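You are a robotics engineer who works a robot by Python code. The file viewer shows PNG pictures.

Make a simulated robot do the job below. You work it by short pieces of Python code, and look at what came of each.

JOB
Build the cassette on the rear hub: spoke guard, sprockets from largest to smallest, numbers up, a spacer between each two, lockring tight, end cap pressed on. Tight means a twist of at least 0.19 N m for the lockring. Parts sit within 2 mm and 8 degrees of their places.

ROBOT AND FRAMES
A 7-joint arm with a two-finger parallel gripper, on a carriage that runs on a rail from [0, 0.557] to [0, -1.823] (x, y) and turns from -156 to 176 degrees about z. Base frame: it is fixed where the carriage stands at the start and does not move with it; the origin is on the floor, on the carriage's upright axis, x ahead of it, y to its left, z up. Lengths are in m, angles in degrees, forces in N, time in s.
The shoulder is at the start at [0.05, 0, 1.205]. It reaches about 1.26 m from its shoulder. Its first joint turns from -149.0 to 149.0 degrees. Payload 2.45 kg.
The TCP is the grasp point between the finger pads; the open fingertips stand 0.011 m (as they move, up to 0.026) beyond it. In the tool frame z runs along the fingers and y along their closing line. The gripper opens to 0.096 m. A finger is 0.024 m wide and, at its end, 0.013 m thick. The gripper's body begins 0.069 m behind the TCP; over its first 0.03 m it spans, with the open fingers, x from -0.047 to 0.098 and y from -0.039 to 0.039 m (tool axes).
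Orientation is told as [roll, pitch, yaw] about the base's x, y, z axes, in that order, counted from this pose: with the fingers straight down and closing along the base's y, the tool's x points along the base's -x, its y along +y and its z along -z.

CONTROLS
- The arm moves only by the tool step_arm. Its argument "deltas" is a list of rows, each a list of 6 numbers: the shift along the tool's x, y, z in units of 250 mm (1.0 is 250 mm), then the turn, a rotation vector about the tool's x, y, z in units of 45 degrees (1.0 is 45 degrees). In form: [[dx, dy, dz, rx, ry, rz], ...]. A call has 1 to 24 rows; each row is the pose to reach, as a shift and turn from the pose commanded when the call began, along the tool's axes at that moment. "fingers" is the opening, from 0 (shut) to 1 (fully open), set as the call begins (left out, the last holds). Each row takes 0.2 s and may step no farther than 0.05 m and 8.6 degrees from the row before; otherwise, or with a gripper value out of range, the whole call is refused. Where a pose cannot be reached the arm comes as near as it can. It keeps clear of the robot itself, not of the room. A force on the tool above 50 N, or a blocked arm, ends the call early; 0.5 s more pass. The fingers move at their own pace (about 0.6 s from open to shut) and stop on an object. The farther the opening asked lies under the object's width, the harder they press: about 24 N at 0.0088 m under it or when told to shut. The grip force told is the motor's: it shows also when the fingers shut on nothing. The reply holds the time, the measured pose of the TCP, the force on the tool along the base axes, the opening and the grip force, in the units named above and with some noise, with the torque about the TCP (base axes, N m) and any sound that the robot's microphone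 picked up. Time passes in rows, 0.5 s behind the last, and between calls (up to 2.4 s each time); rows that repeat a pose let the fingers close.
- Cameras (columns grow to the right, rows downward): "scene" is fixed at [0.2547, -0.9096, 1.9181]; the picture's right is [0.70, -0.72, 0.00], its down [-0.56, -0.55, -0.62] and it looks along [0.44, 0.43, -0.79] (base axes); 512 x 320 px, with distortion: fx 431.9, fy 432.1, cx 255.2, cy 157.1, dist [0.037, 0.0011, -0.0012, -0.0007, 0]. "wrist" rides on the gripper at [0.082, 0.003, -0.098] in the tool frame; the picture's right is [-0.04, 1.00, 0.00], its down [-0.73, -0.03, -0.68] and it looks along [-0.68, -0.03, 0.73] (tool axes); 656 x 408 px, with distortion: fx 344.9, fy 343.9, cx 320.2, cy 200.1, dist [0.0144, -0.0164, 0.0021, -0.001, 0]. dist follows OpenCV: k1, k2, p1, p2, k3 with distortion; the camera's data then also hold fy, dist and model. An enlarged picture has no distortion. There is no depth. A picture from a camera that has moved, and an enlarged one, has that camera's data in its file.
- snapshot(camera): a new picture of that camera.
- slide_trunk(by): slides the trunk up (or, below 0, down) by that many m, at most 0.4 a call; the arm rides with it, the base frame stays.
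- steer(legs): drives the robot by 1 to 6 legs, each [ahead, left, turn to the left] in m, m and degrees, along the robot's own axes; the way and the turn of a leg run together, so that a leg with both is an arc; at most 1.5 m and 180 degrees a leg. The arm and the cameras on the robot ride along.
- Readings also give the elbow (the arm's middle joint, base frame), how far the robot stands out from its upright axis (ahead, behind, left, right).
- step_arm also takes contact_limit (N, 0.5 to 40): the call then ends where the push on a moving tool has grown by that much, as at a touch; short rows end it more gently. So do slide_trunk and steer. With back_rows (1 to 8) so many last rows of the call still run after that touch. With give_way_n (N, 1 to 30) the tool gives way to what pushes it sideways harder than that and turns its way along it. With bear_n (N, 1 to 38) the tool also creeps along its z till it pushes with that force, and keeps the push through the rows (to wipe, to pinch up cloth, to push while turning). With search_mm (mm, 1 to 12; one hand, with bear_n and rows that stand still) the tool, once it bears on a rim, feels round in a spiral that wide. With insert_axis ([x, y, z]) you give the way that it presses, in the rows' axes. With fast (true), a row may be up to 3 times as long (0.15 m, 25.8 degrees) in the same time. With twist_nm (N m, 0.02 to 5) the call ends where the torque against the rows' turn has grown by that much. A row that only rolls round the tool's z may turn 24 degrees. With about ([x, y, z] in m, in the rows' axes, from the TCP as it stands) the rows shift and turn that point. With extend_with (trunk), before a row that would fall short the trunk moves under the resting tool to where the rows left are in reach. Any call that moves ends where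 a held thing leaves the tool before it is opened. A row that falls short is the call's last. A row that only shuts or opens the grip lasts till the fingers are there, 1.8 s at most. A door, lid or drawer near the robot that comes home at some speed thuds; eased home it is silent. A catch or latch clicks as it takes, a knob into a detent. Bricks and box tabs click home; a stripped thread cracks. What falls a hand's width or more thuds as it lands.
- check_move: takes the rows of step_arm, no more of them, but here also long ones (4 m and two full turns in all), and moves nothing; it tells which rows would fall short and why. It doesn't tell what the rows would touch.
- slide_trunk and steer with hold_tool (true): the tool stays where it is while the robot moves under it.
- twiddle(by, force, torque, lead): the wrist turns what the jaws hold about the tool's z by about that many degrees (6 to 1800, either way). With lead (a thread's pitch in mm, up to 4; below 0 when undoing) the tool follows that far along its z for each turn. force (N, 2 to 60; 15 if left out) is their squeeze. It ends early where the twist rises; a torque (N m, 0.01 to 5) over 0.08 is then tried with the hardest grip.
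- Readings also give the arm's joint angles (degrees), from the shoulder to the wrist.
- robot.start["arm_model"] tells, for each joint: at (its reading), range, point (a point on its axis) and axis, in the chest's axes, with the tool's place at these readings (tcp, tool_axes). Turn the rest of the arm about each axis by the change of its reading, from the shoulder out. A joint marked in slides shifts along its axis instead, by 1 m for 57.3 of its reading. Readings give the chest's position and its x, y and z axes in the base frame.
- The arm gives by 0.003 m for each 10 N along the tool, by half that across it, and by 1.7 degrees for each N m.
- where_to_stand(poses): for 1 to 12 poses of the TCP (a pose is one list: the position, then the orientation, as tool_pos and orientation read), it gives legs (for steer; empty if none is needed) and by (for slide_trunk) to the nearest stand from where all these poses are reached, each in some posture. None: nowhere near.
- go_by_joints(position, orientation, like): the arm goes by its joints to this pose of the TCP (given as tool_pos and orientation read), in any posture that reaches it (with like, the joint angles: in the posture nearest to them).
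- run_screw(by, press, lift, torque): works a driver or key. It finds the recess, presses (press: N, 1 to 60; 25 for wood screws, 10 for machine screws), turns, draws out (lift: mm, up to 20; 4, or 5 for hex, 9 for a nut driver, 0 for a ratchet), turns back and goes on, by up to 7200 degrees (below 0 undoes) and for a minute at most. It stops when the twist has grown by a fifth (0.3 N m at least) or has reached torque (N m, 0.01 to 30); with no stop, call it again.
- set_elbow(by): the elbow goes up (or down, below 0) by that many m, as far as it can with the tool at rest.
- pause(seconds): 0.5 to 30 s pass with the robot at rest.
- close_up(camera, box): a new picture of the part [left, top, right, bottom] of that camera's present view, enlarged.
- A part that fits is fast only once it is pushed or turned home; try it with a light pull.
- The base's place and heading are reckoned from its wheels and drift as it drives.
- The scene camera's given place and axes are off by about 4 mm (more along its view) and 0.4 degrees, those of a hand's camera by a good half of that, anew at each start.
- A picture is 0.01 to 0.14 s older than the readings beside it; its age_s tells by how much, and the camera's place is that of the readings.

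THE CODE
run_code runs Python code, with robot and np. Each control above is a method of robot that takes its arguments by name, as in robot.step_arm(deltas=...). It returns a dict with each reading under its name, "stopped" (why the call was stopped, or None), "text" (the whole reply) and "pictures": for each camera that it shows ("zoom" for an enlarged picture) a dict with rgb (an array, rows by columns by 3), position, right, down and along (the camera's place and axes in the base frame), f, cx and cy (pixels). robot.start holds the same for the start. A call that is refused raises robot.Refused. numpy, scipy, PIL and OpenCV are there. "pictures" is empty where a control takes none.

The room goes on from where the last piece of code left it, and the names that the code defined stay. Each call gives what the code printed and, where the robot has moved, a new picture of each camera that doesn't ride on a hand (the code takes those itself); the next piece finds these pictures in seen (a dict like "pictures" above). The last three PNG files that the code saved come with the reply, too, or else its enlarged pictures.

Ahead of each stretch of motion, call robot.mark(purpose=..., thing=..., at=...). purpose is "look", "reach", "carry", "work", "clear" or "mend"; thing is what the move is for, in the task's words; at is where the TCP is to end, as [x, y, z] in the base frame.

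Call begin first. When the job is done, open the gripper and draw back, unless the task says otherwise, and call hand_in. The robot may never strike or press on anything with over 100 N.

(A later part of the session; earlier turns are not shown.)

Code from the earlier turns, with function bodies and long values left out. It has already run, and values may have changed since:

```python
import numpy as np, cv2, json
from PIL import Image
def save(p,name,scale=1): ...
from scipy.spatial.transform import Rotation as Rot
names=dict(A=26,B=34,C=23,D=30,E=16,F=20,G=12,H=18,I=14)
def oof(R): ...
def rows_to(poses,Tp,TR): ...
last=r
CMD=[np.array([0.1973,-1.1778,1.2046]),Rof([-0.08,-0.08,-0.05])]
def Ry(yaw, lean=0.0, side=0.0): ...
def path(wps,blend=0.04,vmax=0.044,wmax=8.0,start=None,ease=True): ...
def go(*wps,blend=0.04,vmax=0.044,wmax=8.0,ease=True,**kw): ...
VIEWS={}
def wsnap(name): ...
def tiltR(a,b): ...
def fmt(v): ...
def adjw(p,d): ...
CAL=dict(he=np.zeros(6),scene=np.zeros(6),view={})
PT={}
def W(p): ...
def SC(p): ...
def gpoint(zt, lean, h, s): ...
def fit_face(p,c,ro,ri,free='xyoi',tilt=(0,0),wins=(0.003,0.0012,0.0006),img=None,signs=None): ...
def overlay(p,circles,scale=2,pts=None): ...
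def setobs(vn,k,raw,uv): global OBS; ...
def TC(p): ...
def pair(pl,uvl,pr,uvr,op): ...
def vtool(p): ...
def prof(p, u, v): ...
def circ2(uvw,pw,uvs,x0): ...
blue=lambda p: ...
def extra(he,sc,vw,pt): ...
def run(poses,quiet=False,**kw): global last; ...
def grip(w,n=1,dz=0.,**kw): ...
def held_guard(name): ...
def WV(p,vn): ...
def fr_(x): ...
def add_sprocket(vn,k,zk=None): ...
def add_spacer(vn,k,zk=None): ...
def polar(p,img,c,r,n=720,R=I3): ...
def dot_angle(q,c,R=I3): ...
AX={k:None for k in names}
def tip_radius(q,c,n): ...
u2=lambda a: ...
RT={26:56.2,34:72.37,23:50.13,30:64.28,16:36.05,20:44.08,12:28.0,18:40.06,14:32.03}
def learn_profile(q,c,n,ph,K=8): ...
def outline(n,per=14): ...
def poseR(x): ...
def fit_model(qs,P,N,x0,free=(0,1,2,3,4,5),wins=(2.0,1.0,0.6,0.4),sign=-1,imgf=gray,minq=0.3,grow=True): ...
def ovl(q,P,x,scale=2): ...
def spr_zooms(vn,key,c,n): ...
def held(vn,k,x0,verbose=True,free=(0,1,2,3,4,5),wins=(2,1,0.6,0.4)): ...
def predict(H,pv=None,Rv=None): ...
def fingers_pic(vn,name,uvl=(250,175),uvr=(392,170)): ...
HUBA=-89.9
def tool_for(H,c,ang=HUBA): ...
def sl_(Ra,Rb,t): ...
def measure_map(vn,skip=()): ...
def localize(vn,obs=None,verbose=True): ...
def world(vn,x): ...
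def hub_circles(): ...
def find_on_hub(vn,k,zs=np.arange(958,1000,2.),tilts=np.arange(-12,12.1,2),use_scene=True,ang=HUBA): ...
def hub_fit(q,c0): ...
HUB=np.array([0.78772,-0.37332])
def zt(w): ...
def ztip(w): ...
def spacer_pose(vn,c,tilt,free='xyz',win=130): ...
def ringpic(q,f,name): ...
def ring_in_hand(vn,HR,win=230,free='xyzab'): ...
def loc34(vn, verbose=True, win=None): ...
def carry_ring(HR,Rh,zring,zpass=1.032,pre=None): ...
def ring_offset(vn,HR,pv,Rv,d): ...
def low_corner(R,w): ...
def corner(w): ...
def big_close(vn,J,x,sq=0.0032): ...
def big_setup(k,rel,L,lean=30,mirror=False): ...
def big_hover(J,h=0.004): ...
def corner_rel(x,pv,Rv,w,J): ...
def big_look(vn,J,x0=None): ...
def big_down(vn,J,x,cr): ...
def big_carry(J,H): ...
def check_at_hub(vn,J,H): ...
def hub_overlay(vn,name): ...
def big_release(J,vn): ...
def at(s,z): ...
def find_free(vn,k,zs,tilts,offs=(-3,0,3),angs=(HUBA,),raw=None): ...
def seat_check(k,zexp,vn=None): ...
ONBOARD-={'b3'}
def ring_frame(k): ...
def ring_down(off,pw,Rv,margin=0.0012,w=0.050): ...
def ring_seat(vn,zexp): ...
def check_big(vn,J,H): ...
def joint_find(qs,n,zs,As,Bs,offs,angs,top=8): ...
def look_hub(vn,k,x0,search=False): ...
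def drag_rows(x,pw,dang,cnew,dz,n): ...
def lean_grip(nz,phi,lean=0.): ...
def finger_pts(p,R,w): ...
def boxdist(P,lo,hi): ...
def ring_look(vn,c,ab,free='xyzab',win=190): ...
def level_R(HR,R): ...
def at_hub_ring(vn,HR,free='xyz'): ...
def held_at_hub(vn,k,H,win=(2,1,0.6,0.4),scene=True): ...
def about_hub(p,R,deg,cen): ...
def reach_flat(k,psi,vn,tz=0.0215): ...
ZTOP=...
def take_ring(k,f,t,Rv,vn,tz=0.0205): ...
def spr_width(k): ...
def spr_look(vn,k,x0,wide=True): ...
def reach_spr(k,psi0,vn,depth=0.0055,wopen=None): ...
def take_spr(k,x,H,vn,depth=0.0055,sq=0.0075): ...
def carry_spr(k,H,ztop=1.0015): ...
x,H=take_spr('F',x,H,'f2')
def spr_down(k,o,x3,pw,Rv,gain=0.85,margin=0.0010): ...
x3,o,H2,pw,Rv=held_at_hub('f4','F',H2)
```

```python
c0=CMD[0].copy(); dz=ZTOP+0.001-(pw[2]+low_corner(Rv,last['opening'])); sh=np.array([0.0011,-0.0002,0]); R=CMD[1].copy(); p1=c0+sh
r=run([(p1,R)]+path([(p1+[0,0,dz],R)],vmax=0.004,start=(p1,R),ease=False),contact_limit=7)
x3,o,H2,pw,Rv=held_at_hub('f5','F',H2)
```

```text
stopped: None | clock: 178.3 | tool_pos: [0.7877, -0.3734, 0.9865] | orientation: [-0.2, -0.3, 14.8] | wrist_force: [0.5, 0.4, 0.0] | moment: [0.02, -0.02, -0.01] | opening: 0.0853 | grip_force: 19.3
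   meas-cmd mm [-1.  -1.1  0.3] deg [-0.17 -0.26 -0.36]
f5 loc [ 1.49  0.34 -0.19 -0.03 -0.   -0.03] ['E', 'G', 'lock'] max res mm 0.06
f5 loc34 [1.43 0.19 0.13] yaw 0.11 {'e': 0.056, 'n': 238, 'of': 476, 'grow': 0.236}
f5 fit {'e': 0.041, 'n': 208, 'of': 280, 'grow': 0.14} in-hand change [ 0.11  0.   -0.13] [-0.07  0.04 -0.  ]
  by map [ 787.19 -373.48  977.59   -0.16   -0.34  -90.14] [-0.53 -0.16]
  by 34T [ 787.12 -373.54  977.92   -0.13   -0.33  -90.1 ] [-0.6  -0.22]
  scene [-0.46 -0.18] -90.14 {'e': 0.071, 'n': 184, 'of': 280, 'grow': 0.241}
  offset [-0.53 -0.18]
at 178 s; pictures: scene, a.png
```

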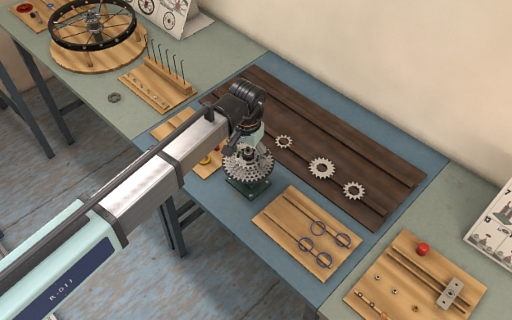

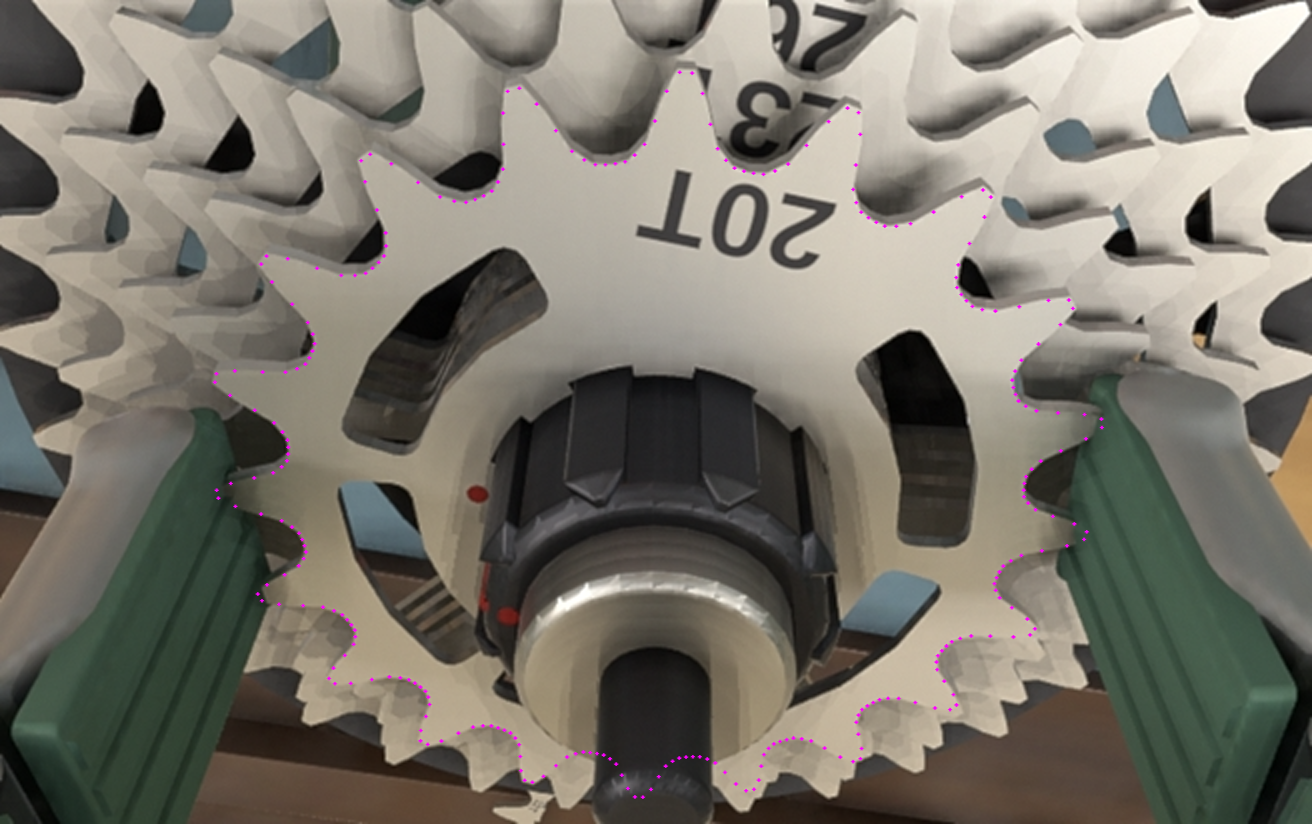

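```python
robot.mark(purpose='clear',thing='20T sprocket',at=(CMD[0]+[0,0,0.06]).tolist())
r=grip(0.093); wsnap('f6'); loc34('f6'); x20=seat_check('F',974.8,'f6')
def reach_ring(k,R,G,vn,hover=0.024,free='xyz'):
    c,nz,ab=ring_frame(k); tp=c-R@np.array(G); w=last['opening']
    c0=CMD[0].copy(); R0_=CMD[1].copy(); d=tp[:2]-c0[:2]; L=np.linalg.norm(d); u=d/L; zc=1.034+ztip(w)
    wps=[(np.r_[c0[:2],zc],sl_(R0_,R,0.1)),(np.r_[c0[:2]+u*max(0.14,0.62*L),zc-0.03],sl_(R0_,R,0.75)),(tp+[0,0,hover+0.025],R),(tp+[0,0,hover],R)]
    robot.mark(purpose='reach',thing='spacer',at=tp.tolist())
    r=go(*wps,blend=[0.015,0.05,0.02])
    f,t,pv,Rv=ring_look(vn+'h',c,ab,'xyz',170); dl=(t-np.array(G))
    c0=CMD[0].copy(); cor=CMD[1]@dl; e=pv+(c-f['c'])-c0; cor=cor+0.4*e   # part of the arm's error decays
    r=go((c0+cor*[1,1,0.55],R),(c0+cor,R),blend=0.004,vmax=0.012,fingers=0.052/0.096)
    return ring_look(vn,c,ab,free,230)
if abs(x20[2]-974.8)<0.6:
    ZTOP=x20[2]/1000; G=[-0.0045,0,0.0203]
    f,t,pv,Rv=reach_ring('b2',Ry(0),G,'s5a')
```

```text
stopped: None | clock: 178.9 | tool_pos: [0.7878, -0.3734, 0.9864] | orientation: [-0.2, -0.3, 14.9] | wrist_force: [-0.7, 0.1, -0.2] | moment: [-0.05, -0.01, 0.01] | opening: 0.0925 | grip_force: 0.0
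   meas-cmd mm [-0.9 -1.1  0.2] deg [-0.17 -0.26 -0.26]
   TEXT ['mean force: [0.01, 0.13, -0.43]']
f6 loc34 [1.43 0.1  0.14] yaw 0.12 {'e': 0.056, 'n': 241, 'of': 476, 'grow': 0.23}
seat 20 [ 787.27 -373.36  974.77   -0.01   -0.02  -90.15] {'e': 0.059, 'n': 417, 'of': 560, 'grow': 0.192} dot [-84.9  17.3  49. ]
stopped: None | clock: 181.4 | tool_pos: [0.7993, -0.6285, 0.9117] | orientation: [0.1, -0.2, -0.2] | wrist_force: [-0.1, -0.5, 0.4] | moment: [0.0, -0.02, -0.02] | opening: 0.0925 | grip_force: 0.0
   meas-cmd mm [-0.9 -2.2 -0. ] deg [ 0.1 -0.2 -0.2]
s5ah x=803.95 y=-626.60 z=867.55 a=-0.19 b=-18.34 o=20.87 i=17.67 h=1.95 e=0.06 n=1319 tool [-6.11  1.49 44.75] view-cmd [-2.55 -1.91  0.55]
stopped: None | clock: 182.6 | tool_pos: [0.8004, -0.6264, 0.8873] | orientation: [0.0, 0.0, -0.3] | wrist_force: [0.7, -0.6, 0.1] | moment: [0.0, 0.0, 0.01] | opening: 0.0528 | grip_force: 0.0
   meas-cmd mm [-0.7 -1.  -0.1] deg [ 0.   0.  -0.3]
s5a x=803.84 y=-625.24 z=867.13 a=-0.19 b=-18.34 o=20.87 i=17.67 h=1.95 e=0.06 n=1081 tool [-5.57  0.68 20.56] view-cmd [-2.8  -0.4   0.26]
at 183 s; pictures: scene, a.png
```

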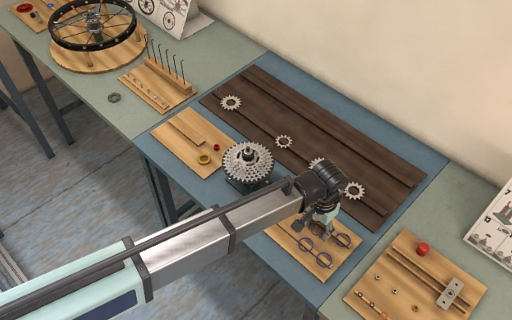

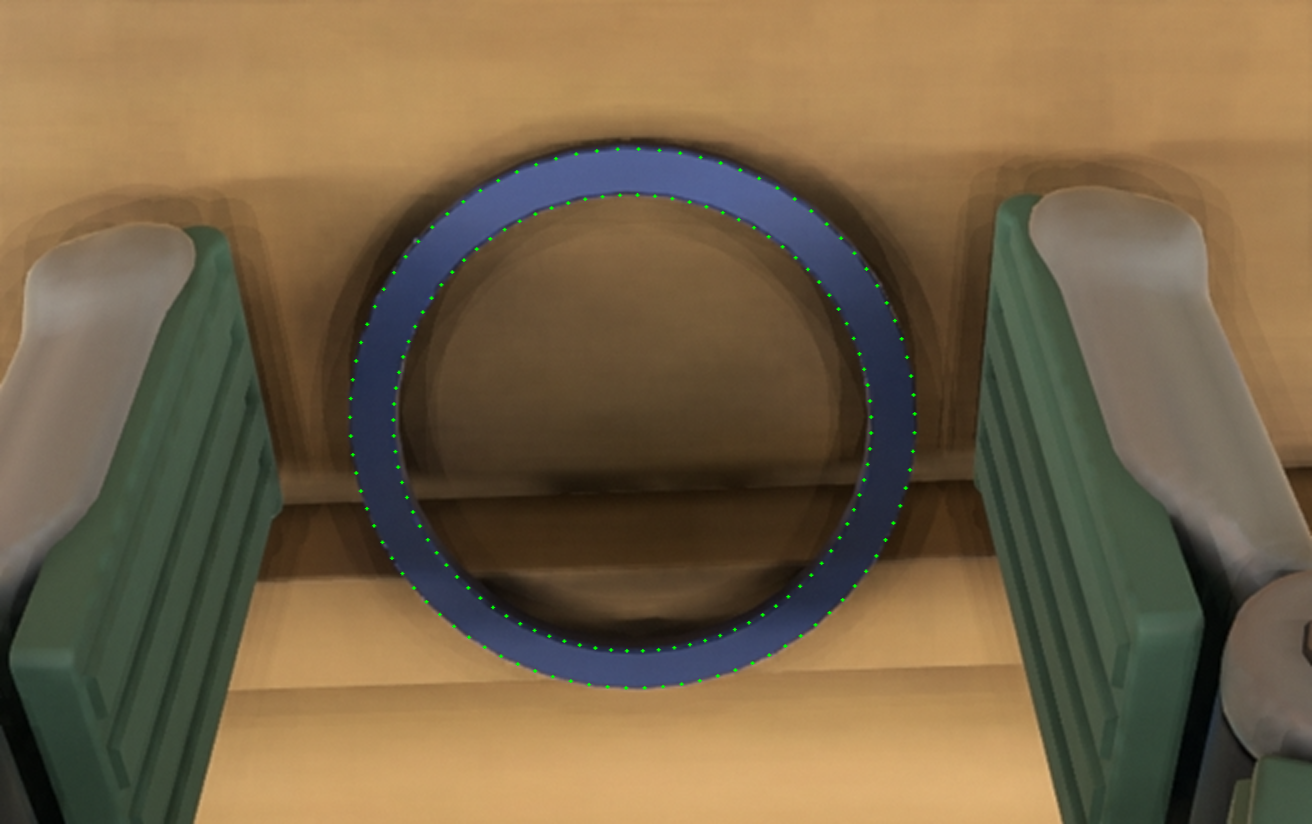

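```python
c,nz,ab=ring_frame('b2')
r=grip(0.0355)
f,t,pv,Rv=ring_look('s5b',f['c'],ab,'xyz',230); HR=(t,Rv.T@nz); ONBOARD.discard('b2')
f2,_,_=spacer_pose('s5b',f['c'],ab,'xyzab',230); print(fmt(f2))
if last['opening']>0.041 and last['grip_force']>8:
    Rh=level_R(HR,Ry(35,18)); r=carry_ring(HR,Rh,1.002)
    if not r['stopped']: c,c2,pw,Rv=at_hub_ring('s5c',HR)
```

```text
stopped: None | clock: 183.1 | tool_pos: [0.8005, -0.6264, 0.8873] | orientation: [0.0, 0.0, -0.3] | wrist_force: [0.0, 0.0, -1.2] | moment: [0.01, 0.01, -0.03] | opening: 0.0389 | grip_force: 7.7
   meas-cmd mm [-0.6 -1.  -0.1] deg [ 0.   0.  -0.3]
   TEXT ['mean force: [0.05, 0.13, -0.03]']
s5b x=803.69 y=-626.08 z=867.73 a=-0.19 b=-18.34 o=20.87 i=17.67 h=1.95 e=0.06 n=911 tool [-5.4  -0.16 19.99] view-cmd [-2.77 -0.41  0.28]
x=803.90 y=-626.08 z=867.38 a=-1.24 b=-19.01 o=20.87 i=17.67 h=1.95 e=0.05 n=984
at 183 s; pictures: scene, a.png
```

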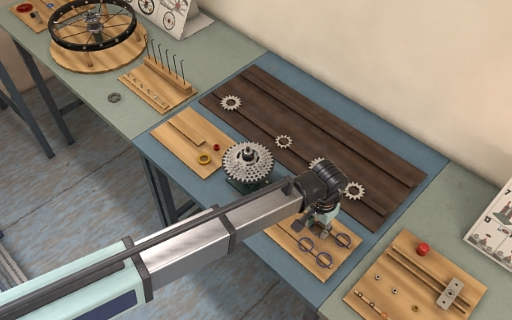

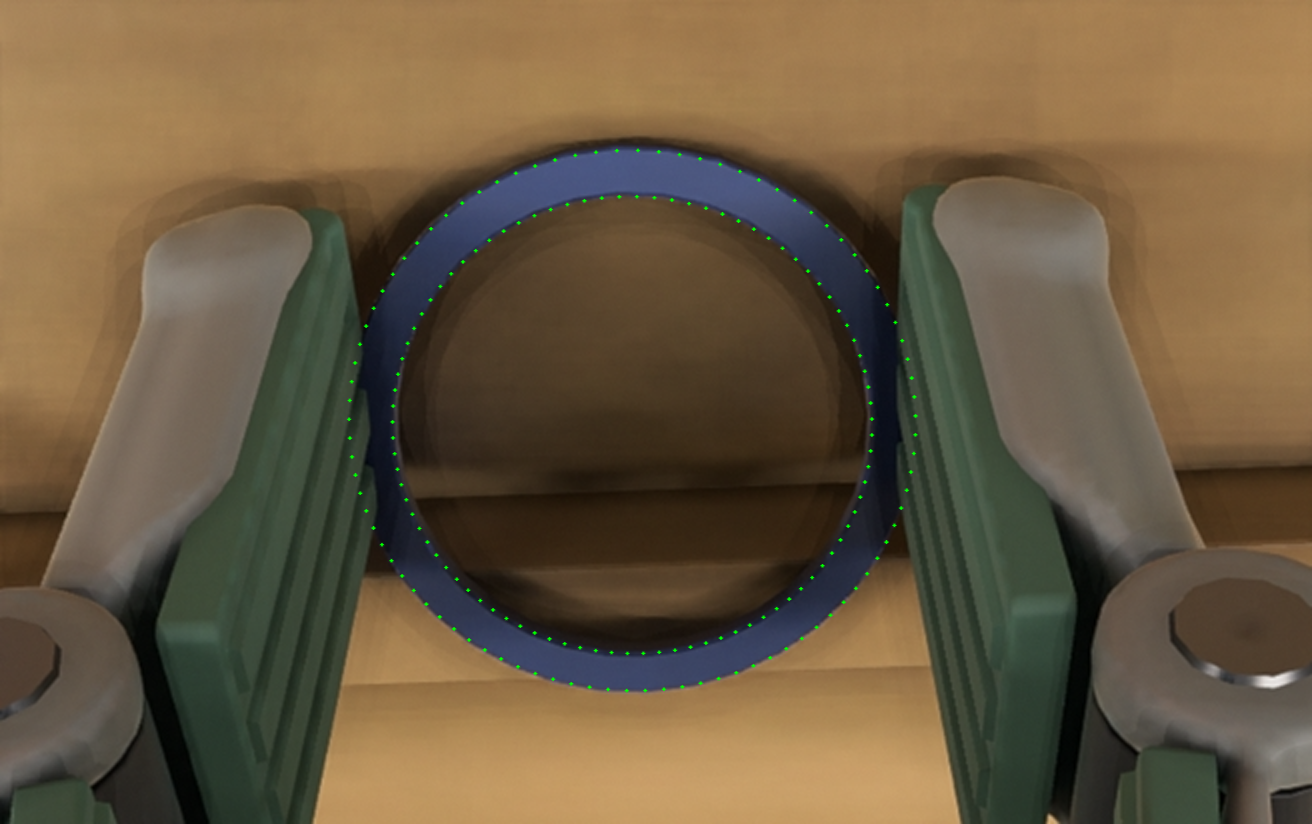

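```python
HR=(t+[-0.0002,0,0.0003],Rv.T@tiltR(-0.4,-18.6)[:,2])
Rh=level_R(HR,Ry(35,18)); r=carry_ring(HR,Rh,1.002)
if not r['stopped']: c,c2,pw,Rv=at_hub_ring('s5c',HR)
```

```text
stopped: None | clock: 185.7 | tool_pos: [0.7877, -0.3727, 1.0223] | orientation: [0.3, 18.6, 34.7] | wrist_force: [-0.2, 0.6, 0.1] | moment: [-0.02, 0.0, 0.02] | opening: 0.0389 | grip_force: 7.5
   meas-cmd mm [-0.9 -0.1 -0.7] deg [ 0.08  0.06 -0.39]
s5c ring x=786.63 y=-374.15 z=1001.48 a=-0.02 b=0.03 o=20.87 i=17.67 h=1.95 e=0.15 n=972 tool [-5.57 -0.17 20.12]
s5c loc34 [ 0.28 -0.05  0.29] yaw 0.14 {'e': 0.047, 'n': 344, 'of': 476, 'grow': 0.239}
ring world [ 786.91 -374.2  1001.77] offset [-0.81 -0.88]
pred [ 786.88 -374.2  1001.6 ] [-0.84 -0.88]
at 186 s; pictures: scene, a.png
```

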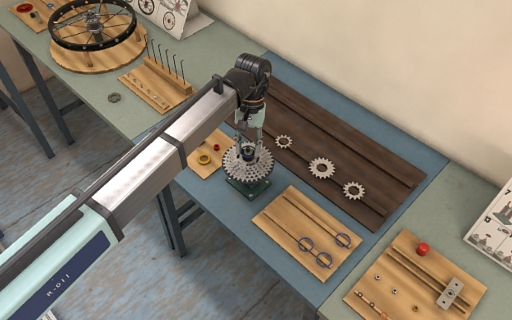

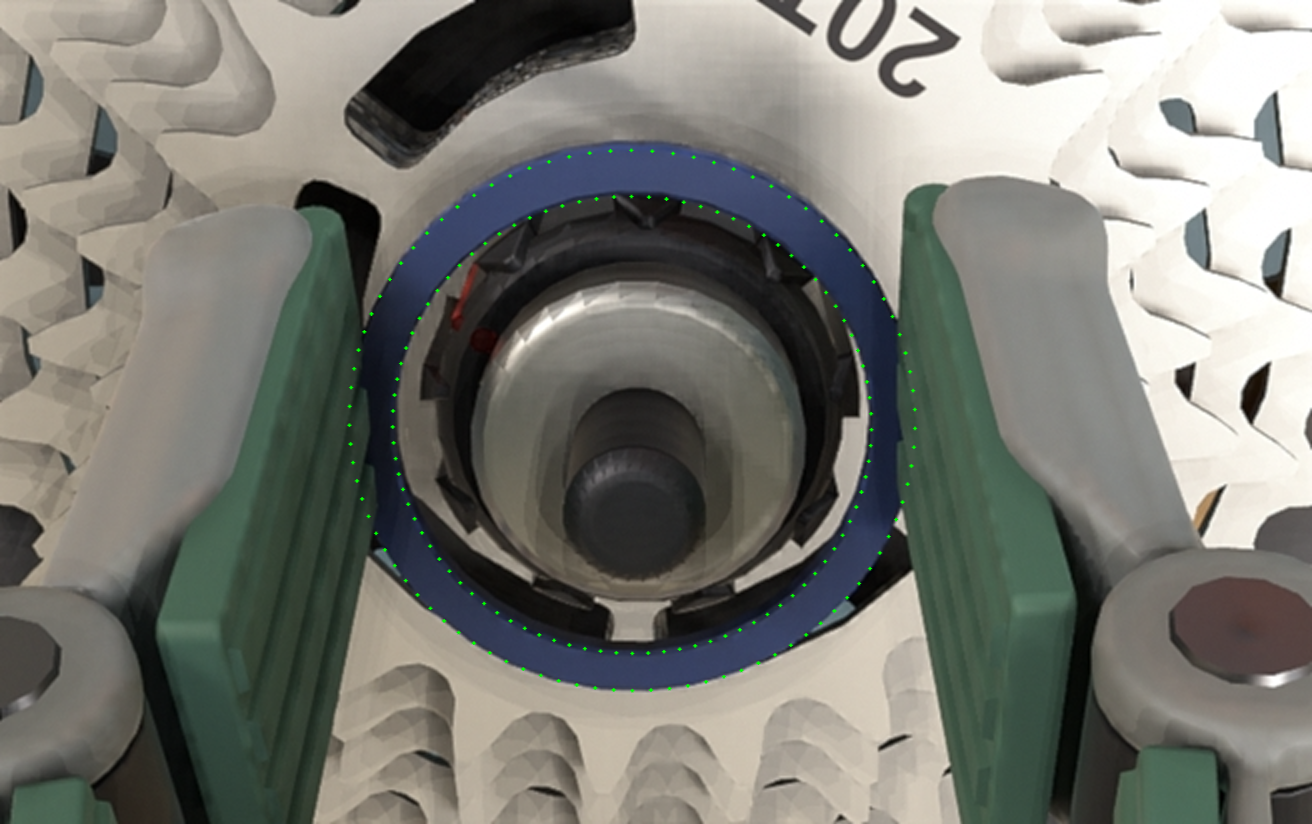

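```python
r=ring_down([-0.55,-0.7],pw,Rv)
if not r['stopped']:
    robot.mark(purpose='clear',thing='spacer',at=(CMD[0]+[0,0,0.06]).tolist())
    r=grip(0.051); f=ring_seat('s5d',ZTOP+0.0024)
else:
    c,c2,pw,Rv=at_hub_ring('s5d',HR)
```

```text
stopped: None | clock: 187.2 | tool_pos: [0.7896, -0.3732, 1.0057] | orientation: [0.3, 18.6, 34.7] | wrist_force: [-0.4, 1.1, 0.7] | moment: [0.0, -0.01, 0.01] | opening: 0.0388 | grip_force: 6.7
   meas-cmd mm [ 0.4 -1.3  1.2] deg [ 0.08  0.06 -0.39]
stopped: None | clock: 187.7 | tool_pos: [0.7897, -0.3731, 1.0054] | orientation: [0.2, 18.6, 34.5] | wrist_force: [0.2, -0.1, 0.3] | moment: [-0.04, -0.05, 0.02] | opening: 0.0503 | grip_force: 0.1
   meas-cmd mm [ 0.5 -1.2  0.9] deg [ 0.01  0.01 -0.56]
   TEXT ['mean force: [0.31, 0.24, 0.13]']
s5d loc34 [0.45 0.65 0.83] yaw 0.02 {'e': 0.054, 'n': 323, 'of': 476, 'grow': 0.224}
ring seat x=787.72 y=-373.32 z=977.05 a=0.00 b=0.00 o=20.87 i=17.67 h=1.95 e=0.07 n=649
at 188 s; pictures: scene, a.png
```

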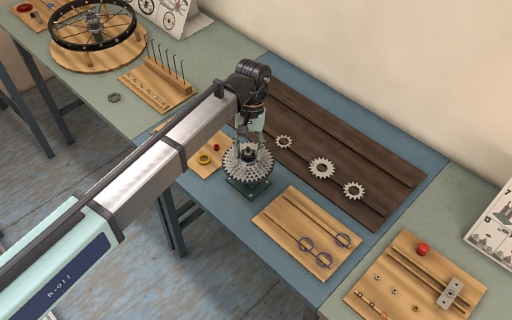

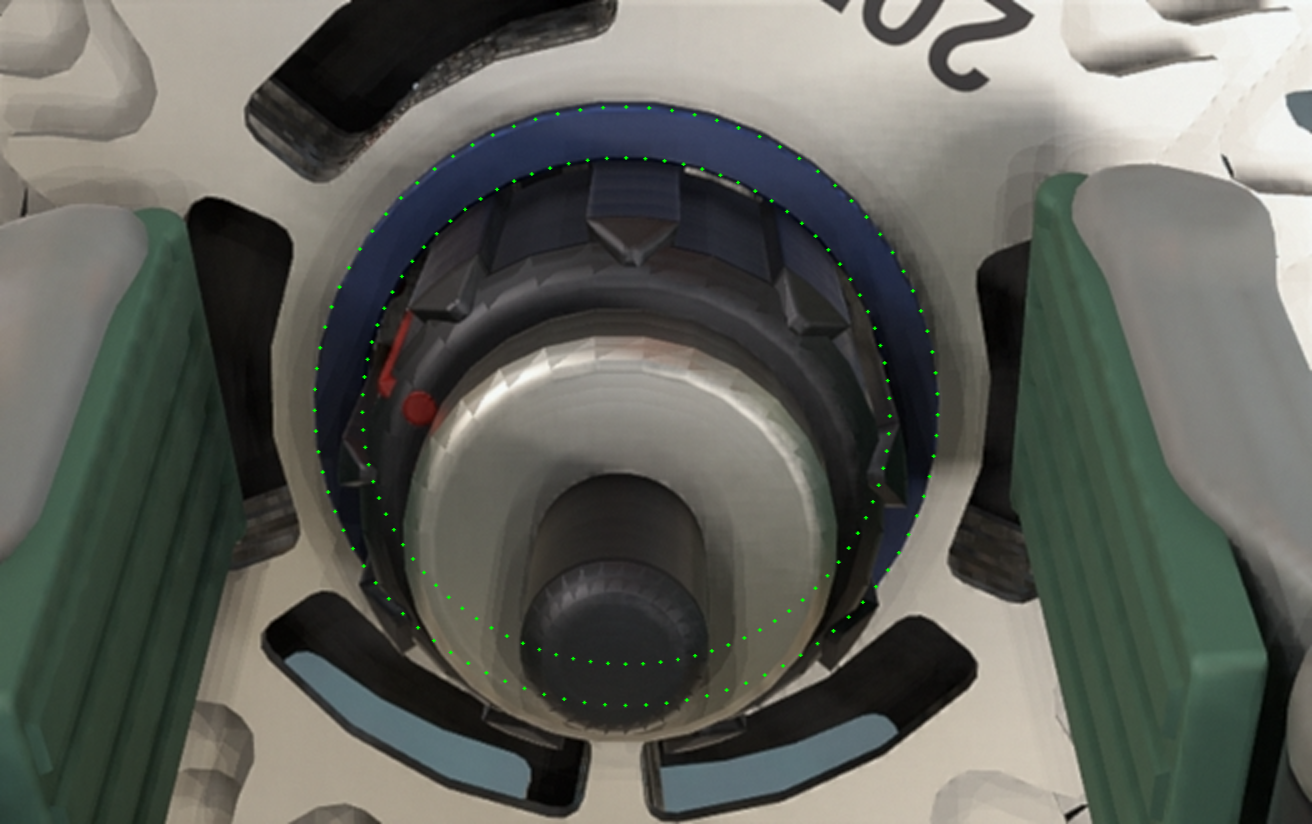

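```python
def carry_spr(k,H,ztop=1.0010):
    tp,Rh=tool_for(H,np.r_[HUB,ztop]); tp=tp+[0.0,0.0003,0.0005]; c0=CMD[0].copy(); R0_=CMD[1].copy(); up=1.042-ztop
    robot.mark(purpose='carry',thing=f'{names[k]}T sprocket',at=tp.tolist())
    d=tp[:2]-c0[:2]; L=np.linalg.norm(d); u=d/L
    a=np.r_[c0[:2]+u*max(0.005,L-0.19),c0[2]+0.075]; b=np.r_[c0[:2]+u*max(0.02,L-0.115),tp[2]+up]
    wps=[(c0+[0,0,0.025],R0_),(a,sl_(R0_,Rh,0.3)),(b,sl_(R0_,Rh,0.8)),(tp+[0,0,up],Rh),(tp,Rh)]
    t=robot.check_move(deltas=rows_to(wps,*CMD))['text']; print(oof(Rh).round(1),t); assert t.startswith('every')
    return go(*wps,blend=[0.02,0.04,0.06,0.022])
def pick_spr(k,psi,depth=0.0055):
    v=k.lower()+'_'
    x,H,da=reach_spr(k,psi,v+'1',depth)
    assert abs(da)<2.5 and abs(H[0][1])<0.004 and abs(H[0][0])<0.005 and abs(x[3])<2 and abs(x[4])<2
    x,H=take_spr(k,x,H,v+'2',depth)
    assert last['grip_force']>10 and abs(last['opening']-spr_width(k))<0.0015
    r=carry_spr(k,H); assert not r['stopped']
    out=held_at_hub(v+'3',k,H); d=CAL['view'][v+'3']; print('true-cmd',((out[3]-CMD[0])*1000).round(2)); return out
x3,o,H2,pw,Rv=pick_spr('H',67)
```

```text
67.2 every row is in reach
stopped: None | clock: 190.2 | tool_pos: [0.9719, -0.5056, 0.8873] | orientation: [-0.1, 0.0, 67.2] | wrist_force: [0.0, 0.8, -0.3] | moment: [-0.02, -0.02, 0.01] | opening: 0.0896 | grip_force: 0.0
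   meas-cmd mm [-1.8 -1.8  2.1] deg [-0.04 -0.09 -0.02]
h_1 [ 972.36 -504.98  872.45    0.02   -0.05 -157.69] {'e': 0.031, 'n': 252, 'of': 252, 'grow': 0.122} tool [-1.4   0.47 13.83] flat-vs-closing 0.23 dot 4.0
stopped: None | clock: 190.8 | tool_pos: [0.9735, -0.5055, 0.8843] | orientation: [-0.2, 0.1, 67.1] | wrist_force: [-0.7, 0.2, -1.5] | moment: [0.02, -0.01, 0.02] | opening: 0.0896 | grip_force: 0.1
   meas-cmd mm [-0.1 -2.5  0.7] deg [-0.17 -0.15 -0.12]
stopped: None | clock: 191.6 | tool_pos: [0.9733, -0.5055, 0.8847] | orientation: [-0.2, 0.0, 67.1] | wrist_force: [-0.2, 0.0, 0.4] | moment: [-0.01, -0.03, -0.01] | opening: 0.0803 | grip_force: 23.2
   meas-cmd mm [-0.3 -2.5  1.1] deg [-0.08 -0.18 -0.12]
   TEXT ['mean force: [-0.22, 0.16, 0.07]']
h_2 [ 971.49 -504.23  872.54   -0.03    0.07 -157.72] {'e': 0.028, 'n': 246, 'of': 252, 'grow': 0.123} tool [-0.22 -0.01 11.53] flat-vs-closing 0.28 dot 4.0
depth 4.92
Traceback (most recent call last):
  File "code140", line 17, in <module>
    x3,o,H2,pw,Rv=pick_spr('H',67)
                  ~~~~~~~~^^^^^^^^
  File "code140", line 14, in pick_spr
    assert last['grip_force']>10 and abs(last['opening']-spr_width(k))<0.0015
           ^^^^^^^^^^^^^^^^^^^^^^^^^^^^^^^^^^^^^^^^^^^^^^^^^^^^^^^^^^^^^^^^^^
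AssertionError
at 192 s; pictures: scene, a.png
```

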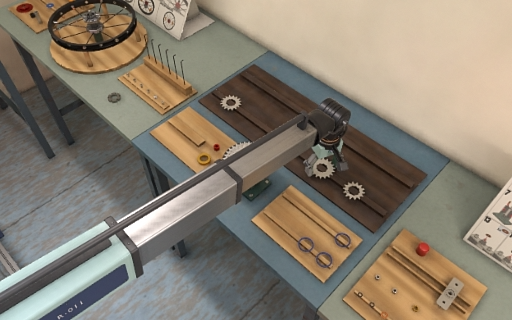

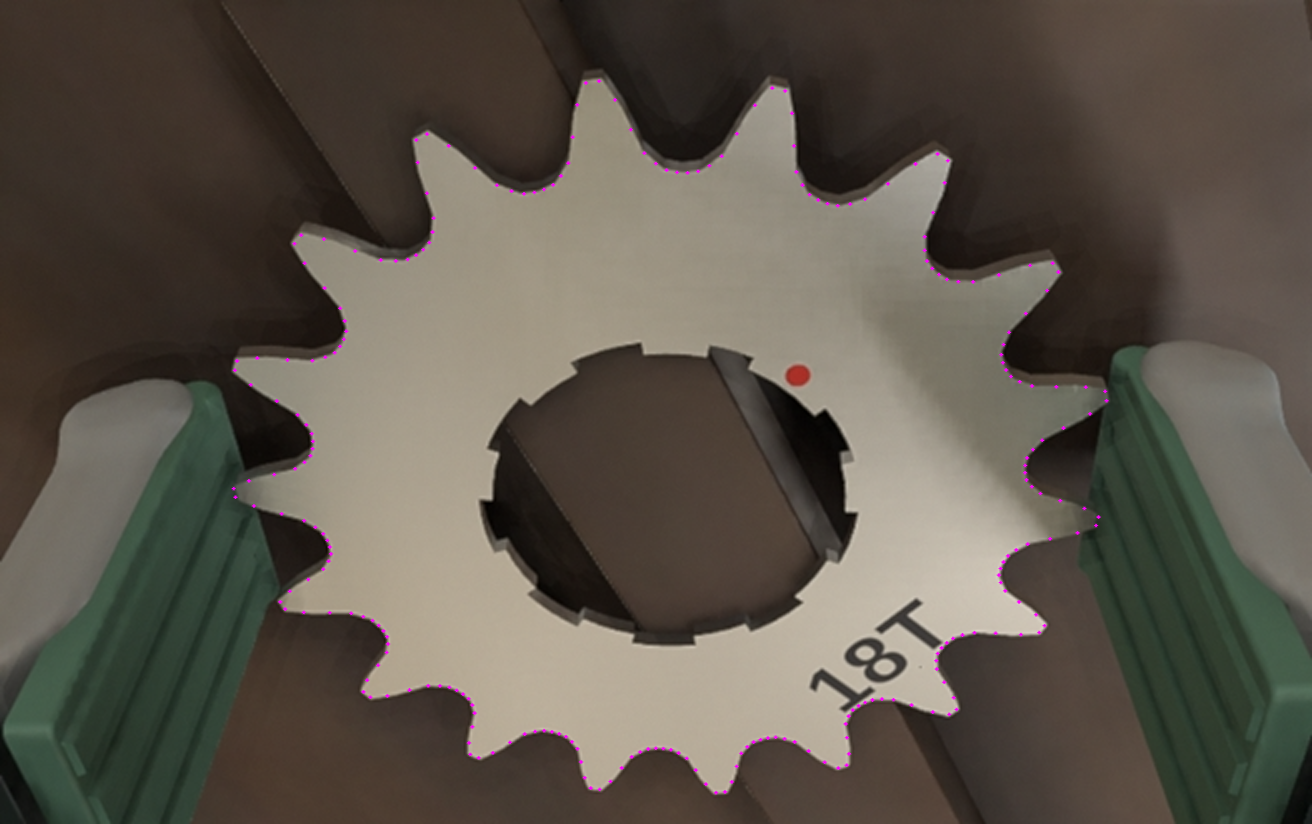

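```python
pv,Rv=vtool(VIEWS['h_2']); x=np.array([971.49,-504.23,872.54,-0.03,0.07,-157.72]); H=(Rv.T@(x[:3]/1000-pv),Rv.T@poseR(x))
r=carry_spr('H',H)
if not r['stopped']:
    x3,o,H2,pw,Rv=held_at_hub('h_3','H',H); print('true-cmd',((pw-CMD[0])*1000).round(2))
```

```text
[ -0.1   0.  134.8] every row is in reach
stopped: None | clock: 194.7 | tool_pos: [0.7873, -0.373, 1.0115] | orientation: [-0.1, -0.1, 134.5] | wrist_force: [0.0, 0.1, 0.4] | moment: [0.01, 0.03, 0.02] | opening: 0.0803 | grip_force: 23.0
   meas-cmd mm [-0.5  0.2 -1.5] deg [ 0.07  0.12 -0.31]
h_3 loc [0. 0. 0. 0. 0. 0.] [] max res mm None
h_3 loc34 [0.55 1.44 1.2 ] yaw 0.02 {'e': 0.05, 'n': 190, 'of': 476, 'grow': 0.165}
h_3 fit {'e': 0.034, 'n': 227, 'of': 252, 'grow': 0.125} in-hand change [-0.08 -0.02  0.14] [-0.04 -0.04 -0.01]
  by map [ 786.99 -374.52  999.97    0.09    0.15  -90.15] [-0.73 -1.2 ]
  by 34T [ 787.54 -373.08 1001.16    0.09    0.15  -90.15] [-0.18  0.24]
  scene [0.19 0.62] -90.28 {'e': 0.106, 'n': 178, 'of': 252, 'grow': 0.182}
  offset [-0.18  0.24]
true-cmd [-0.12 -0.15 -0.2 ]
at 195 s; pictures: scene, a.png
```

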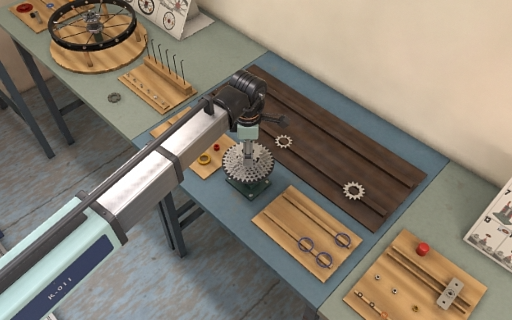

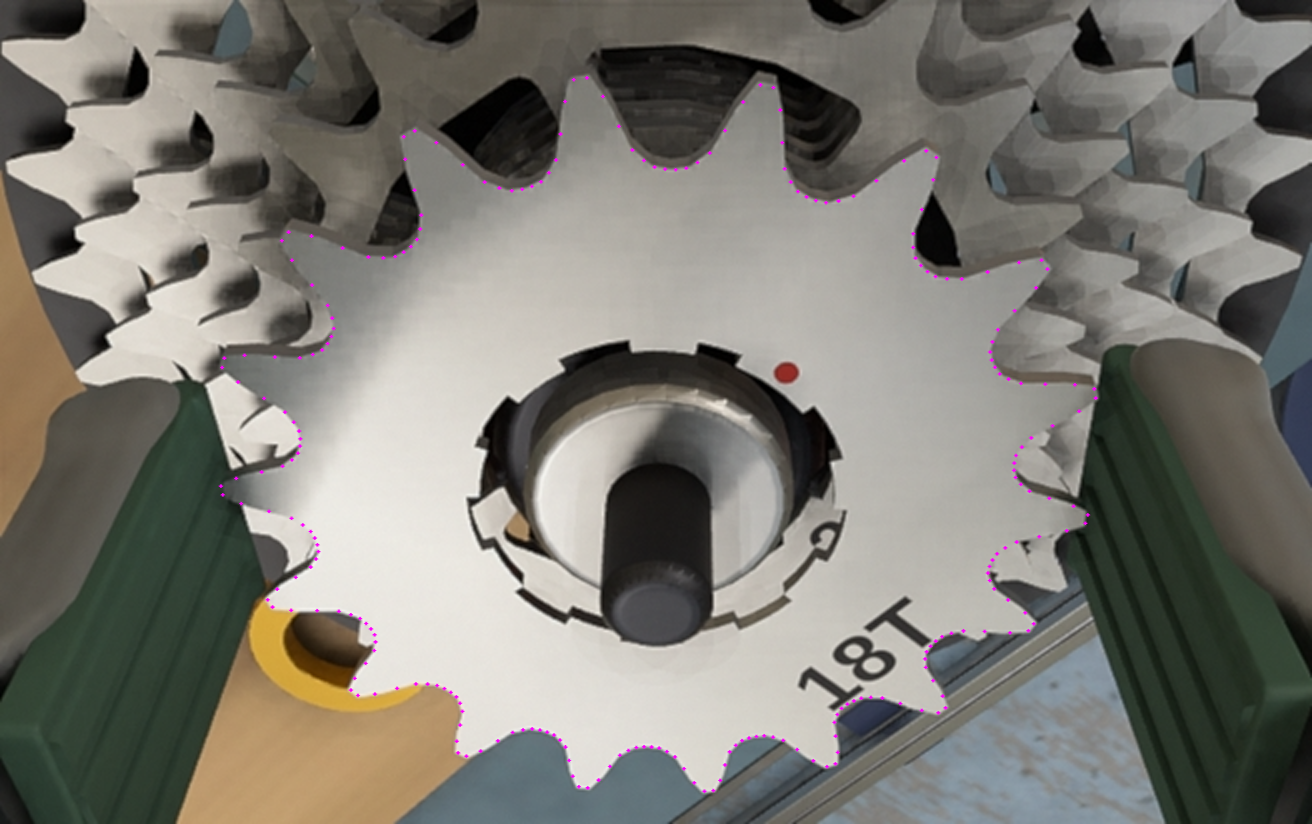

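```python
r=spr_down('H',[0.0,0.3],x3,pw,Rv)
x3,o,H2,pw,Rv=held_at_hub('h_4','H',H2); print('true-cmd',((pw-CMD[0])*1000).round(2))
```

```text
stopped: None | clock: 196.4 | tool_pos: [0.7886, -0.3738, 0.9934] | orientation: [-0.2, -0.1, 134.5] | wrist_force: [2.5, 2.1, -0.6] | moment: [0.02, -0.08, 0.0] | opening: 0.0803 | grip_force: 23.0
   meas-cmd mm [ 0.8 -0.3  0.9] deg [ 0.14  0.05 -0.46]
h_4 loc [0. 0. 0. 0. 0. 0.] [] max res mm None
h_4 loc34 [ 0.66  0.21 -0.06] yaw 0.0 {'e': 0.061, 'n': 244, 'of': 476, 'grow': 0.168}
h_4 fit {'e': 0.031, 'n': 175, 'of': 252, 'grow': 0.123} in-hand change [ 0.01  0.   -0.02] [-0.    0.06 -0.01]
  by map [ 786.83 -374.    981.44    0.16    0.05  -90.17] [-0.89 -0.68]
  by 34T [ 787.49 -373.79  981.38    0.16    0.05  -90.17] [-0.23 -0.47]
  scene [-0.03 -0.22] -90.36 {'e': 0.084, 'n': 187, 'of': 252, 'grow': 0.217}
  offset [-0.23 -0.47]
true-cmd [-0.18 -0.62  0.5 ]
at 196 s; pictures: scene, a.png
```

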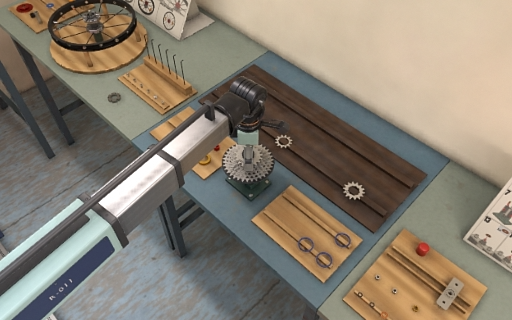

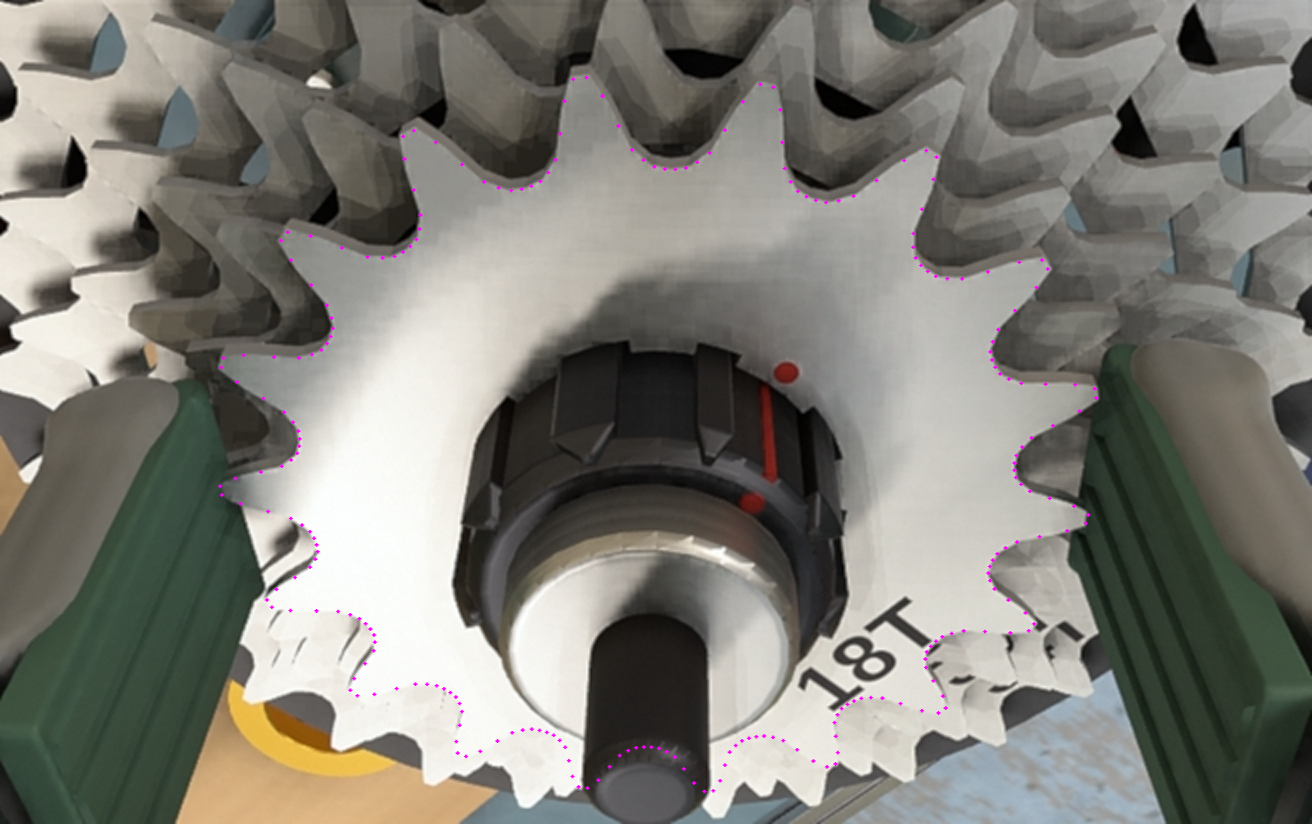

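```python
robot.mark(purpose='clear',thing='18T sprocket',at=(CMD[0]+[0,0,0.06]).tolist())
r=grip(0.088); wsnap('h_5'); loc34('h_5'); x18=seat_check('H',979.1,'h_5')
if abs(x18[2]-979.1)<0.6 and np.abs(x18[3:5]).max()<1:
    ZTOP=x18[2]/1000
    f,t,pv,Rv=reach_ring('f2',Ry(92),[0,0,0.0208],'s6a',free='xyzab')
```

```text
stopped: None | clock: 197.0 | tool_pos: [0.7882, -0.3748, 0.992] | orientation: [-0.2, -0.1, 134.5] | wrist_force: [0.3, 0.1, -0.3] | moment: [0.0, 0.02, 0.0] | opening: 0.0882 | grip_force: 0.1
   meas-cmd mm [ 0.4 -1.3 -0.5] deg [ 0.14  0.05 -0.46]
   TEXT ['mean force: [1.22, 1.06, 0.35]']
h_5 loc34 [0.08 0.85 0.33] yaw 0.11 {'e': 0.062, 'n': 244, 'of': 476, 'grow': 0.197}
seat 18 [ 787.87 -373.32  978.79   -0.06   -0.05  -90.32] {'e': 0.056, 'n': 372, 'of': 504, 'grow': 0.143} dot [-85.7  18.   45.9]
stopped: None | clock: 199.5 | tool_pos: [0.739, -0.6363, 0.9133] | orientation: [-0.3, 0.1, 91.8] | wrist_force: [-0.7, -0.4, 0.3] | moment: [0.04, -0.01, -0.01] | opening: 0.0882 | grip_force: 0.0
   meas-cmd mm [-3.6 -1.  -2.5] deg [-0.09 -0.3  -0.2 ]
s6ah x=742.89 y=-635.40 z=871.17 a=-0.10 b=-0.16 o=20.87 i=17.67 h=1.95 e=0.05 n=1284 tool [-1.93 -3.55 42.79] view-cmd [-3.41 -2.05 -1.87]
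stopped: None | clock: 200.7 | tool_pos: [0.7434, -0.6345, 0.8926] | orientation: [-0.3, 0.1, 91.8] | wrist_force: [-0.3, 0.4, -0.1] | moment: [-0.02, 0.01, -0.01] | opening: 0.0523 | grip_force: 0.0
   meas-cmd mm [-1.1 -0.5 -0.4] deg [-0.09 -0.3  -0.2 ]
s6a x=742.96 y=-635.56 z=869.90 a=0.40 b=-0.06 o=20.87 i=17.67 h=1.95 e=0.05 n=1044 tool [ 0.07 -0.2  21.64] view-cmd [-1.86 -1.48 -1.47]
at 201 s; pictures: scene, a.png
```

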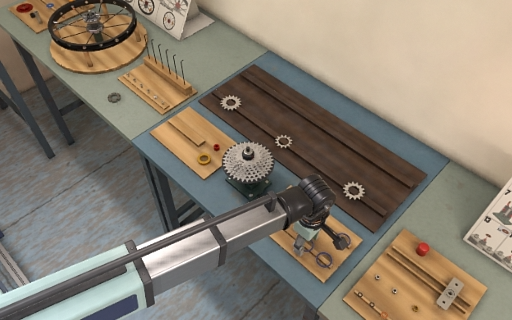

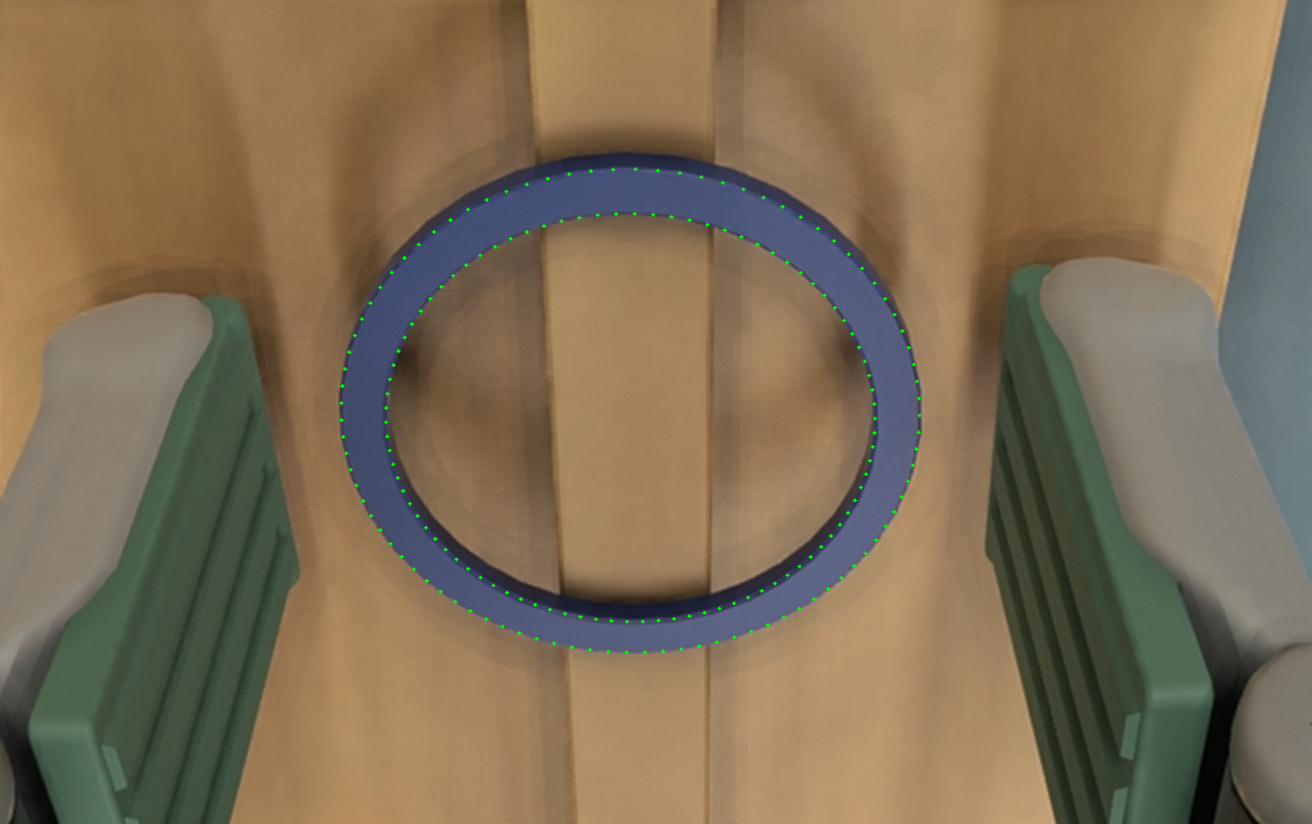

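```python
HR=take_ring('f2',f,t,Rv,'s6b',tz=0.0211)
if last['grip_force']>5 and HR[0][2]<0.0223:
    Rh=Ry(94); r=carry_ring(HR,Rh,1.0015)
    if not r['stopped']: c,c2,pw,Rv=at_hub_ring('s6c',HR); print('true-cmd',((pw-CMD[0])*1000).round(2))
```

```text
stopped: None | clock: 201.3 | tool_pos: [0.7433, -0.6346, 0.8926] | orientation: [-0.3, 0.1, 91.8] | wrist_force: [0.4, 0.1, 0.8] | moment: [-0.02, -0.02, -0.02] | opening: 0.0419 | grip_force: 14.2
   meas-cmd mm [-1.2 -0.6 -0.4] deg [-0.09 -0.3  -0.2 ]
   TEXT ['mean force: [0.07, 0.16, 0.04]']
s6b ring x=742.69 y=-635.95 z=870.52 a=-0.06 b=0.07 o=20.87 i=17.67 h=1.95 e=0.07 n=1038 tool [ 0.35  0.01 21.01]
stopped: None | clock: 203.8 | tool_pos: [0.7869, -0.375, 1.0229] | orientation: [-0.4, 0.1, 93.8] | wrist_force: [0.6, 0.6, 0.1] | moment: [-0.02, 0.0, -0.02] | opening: 0.0419 | grip_force: 13.9
   meas-cmd mm [-0.8 -2.   0.4] deg [-0.07 -0.41 -0.2 ]
s6c ring x=786.95 y=-376.31 z=1000.58 a=-0.25 b=0.01 o=20.87 i=17.67 h=1.95 e=0.07 n=874 tool [-0.2  -0.   21.49]
s6c loc34 [0.42 1.21 1.5 ] yaw 0.03 {'e': 0.054, 'n': 286, 'of': 476, 'grow': 0.207}
ring world [ 787.37 -375.1  1002.07] offset [-0.35 -1.78]
pred [ 787.4  -375.64 1002.55] [-0.32 -2.32]
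true-cmd [-0.43 -2.26  1.05]
at 204 s; pictures: scene, b.png, a.png
```

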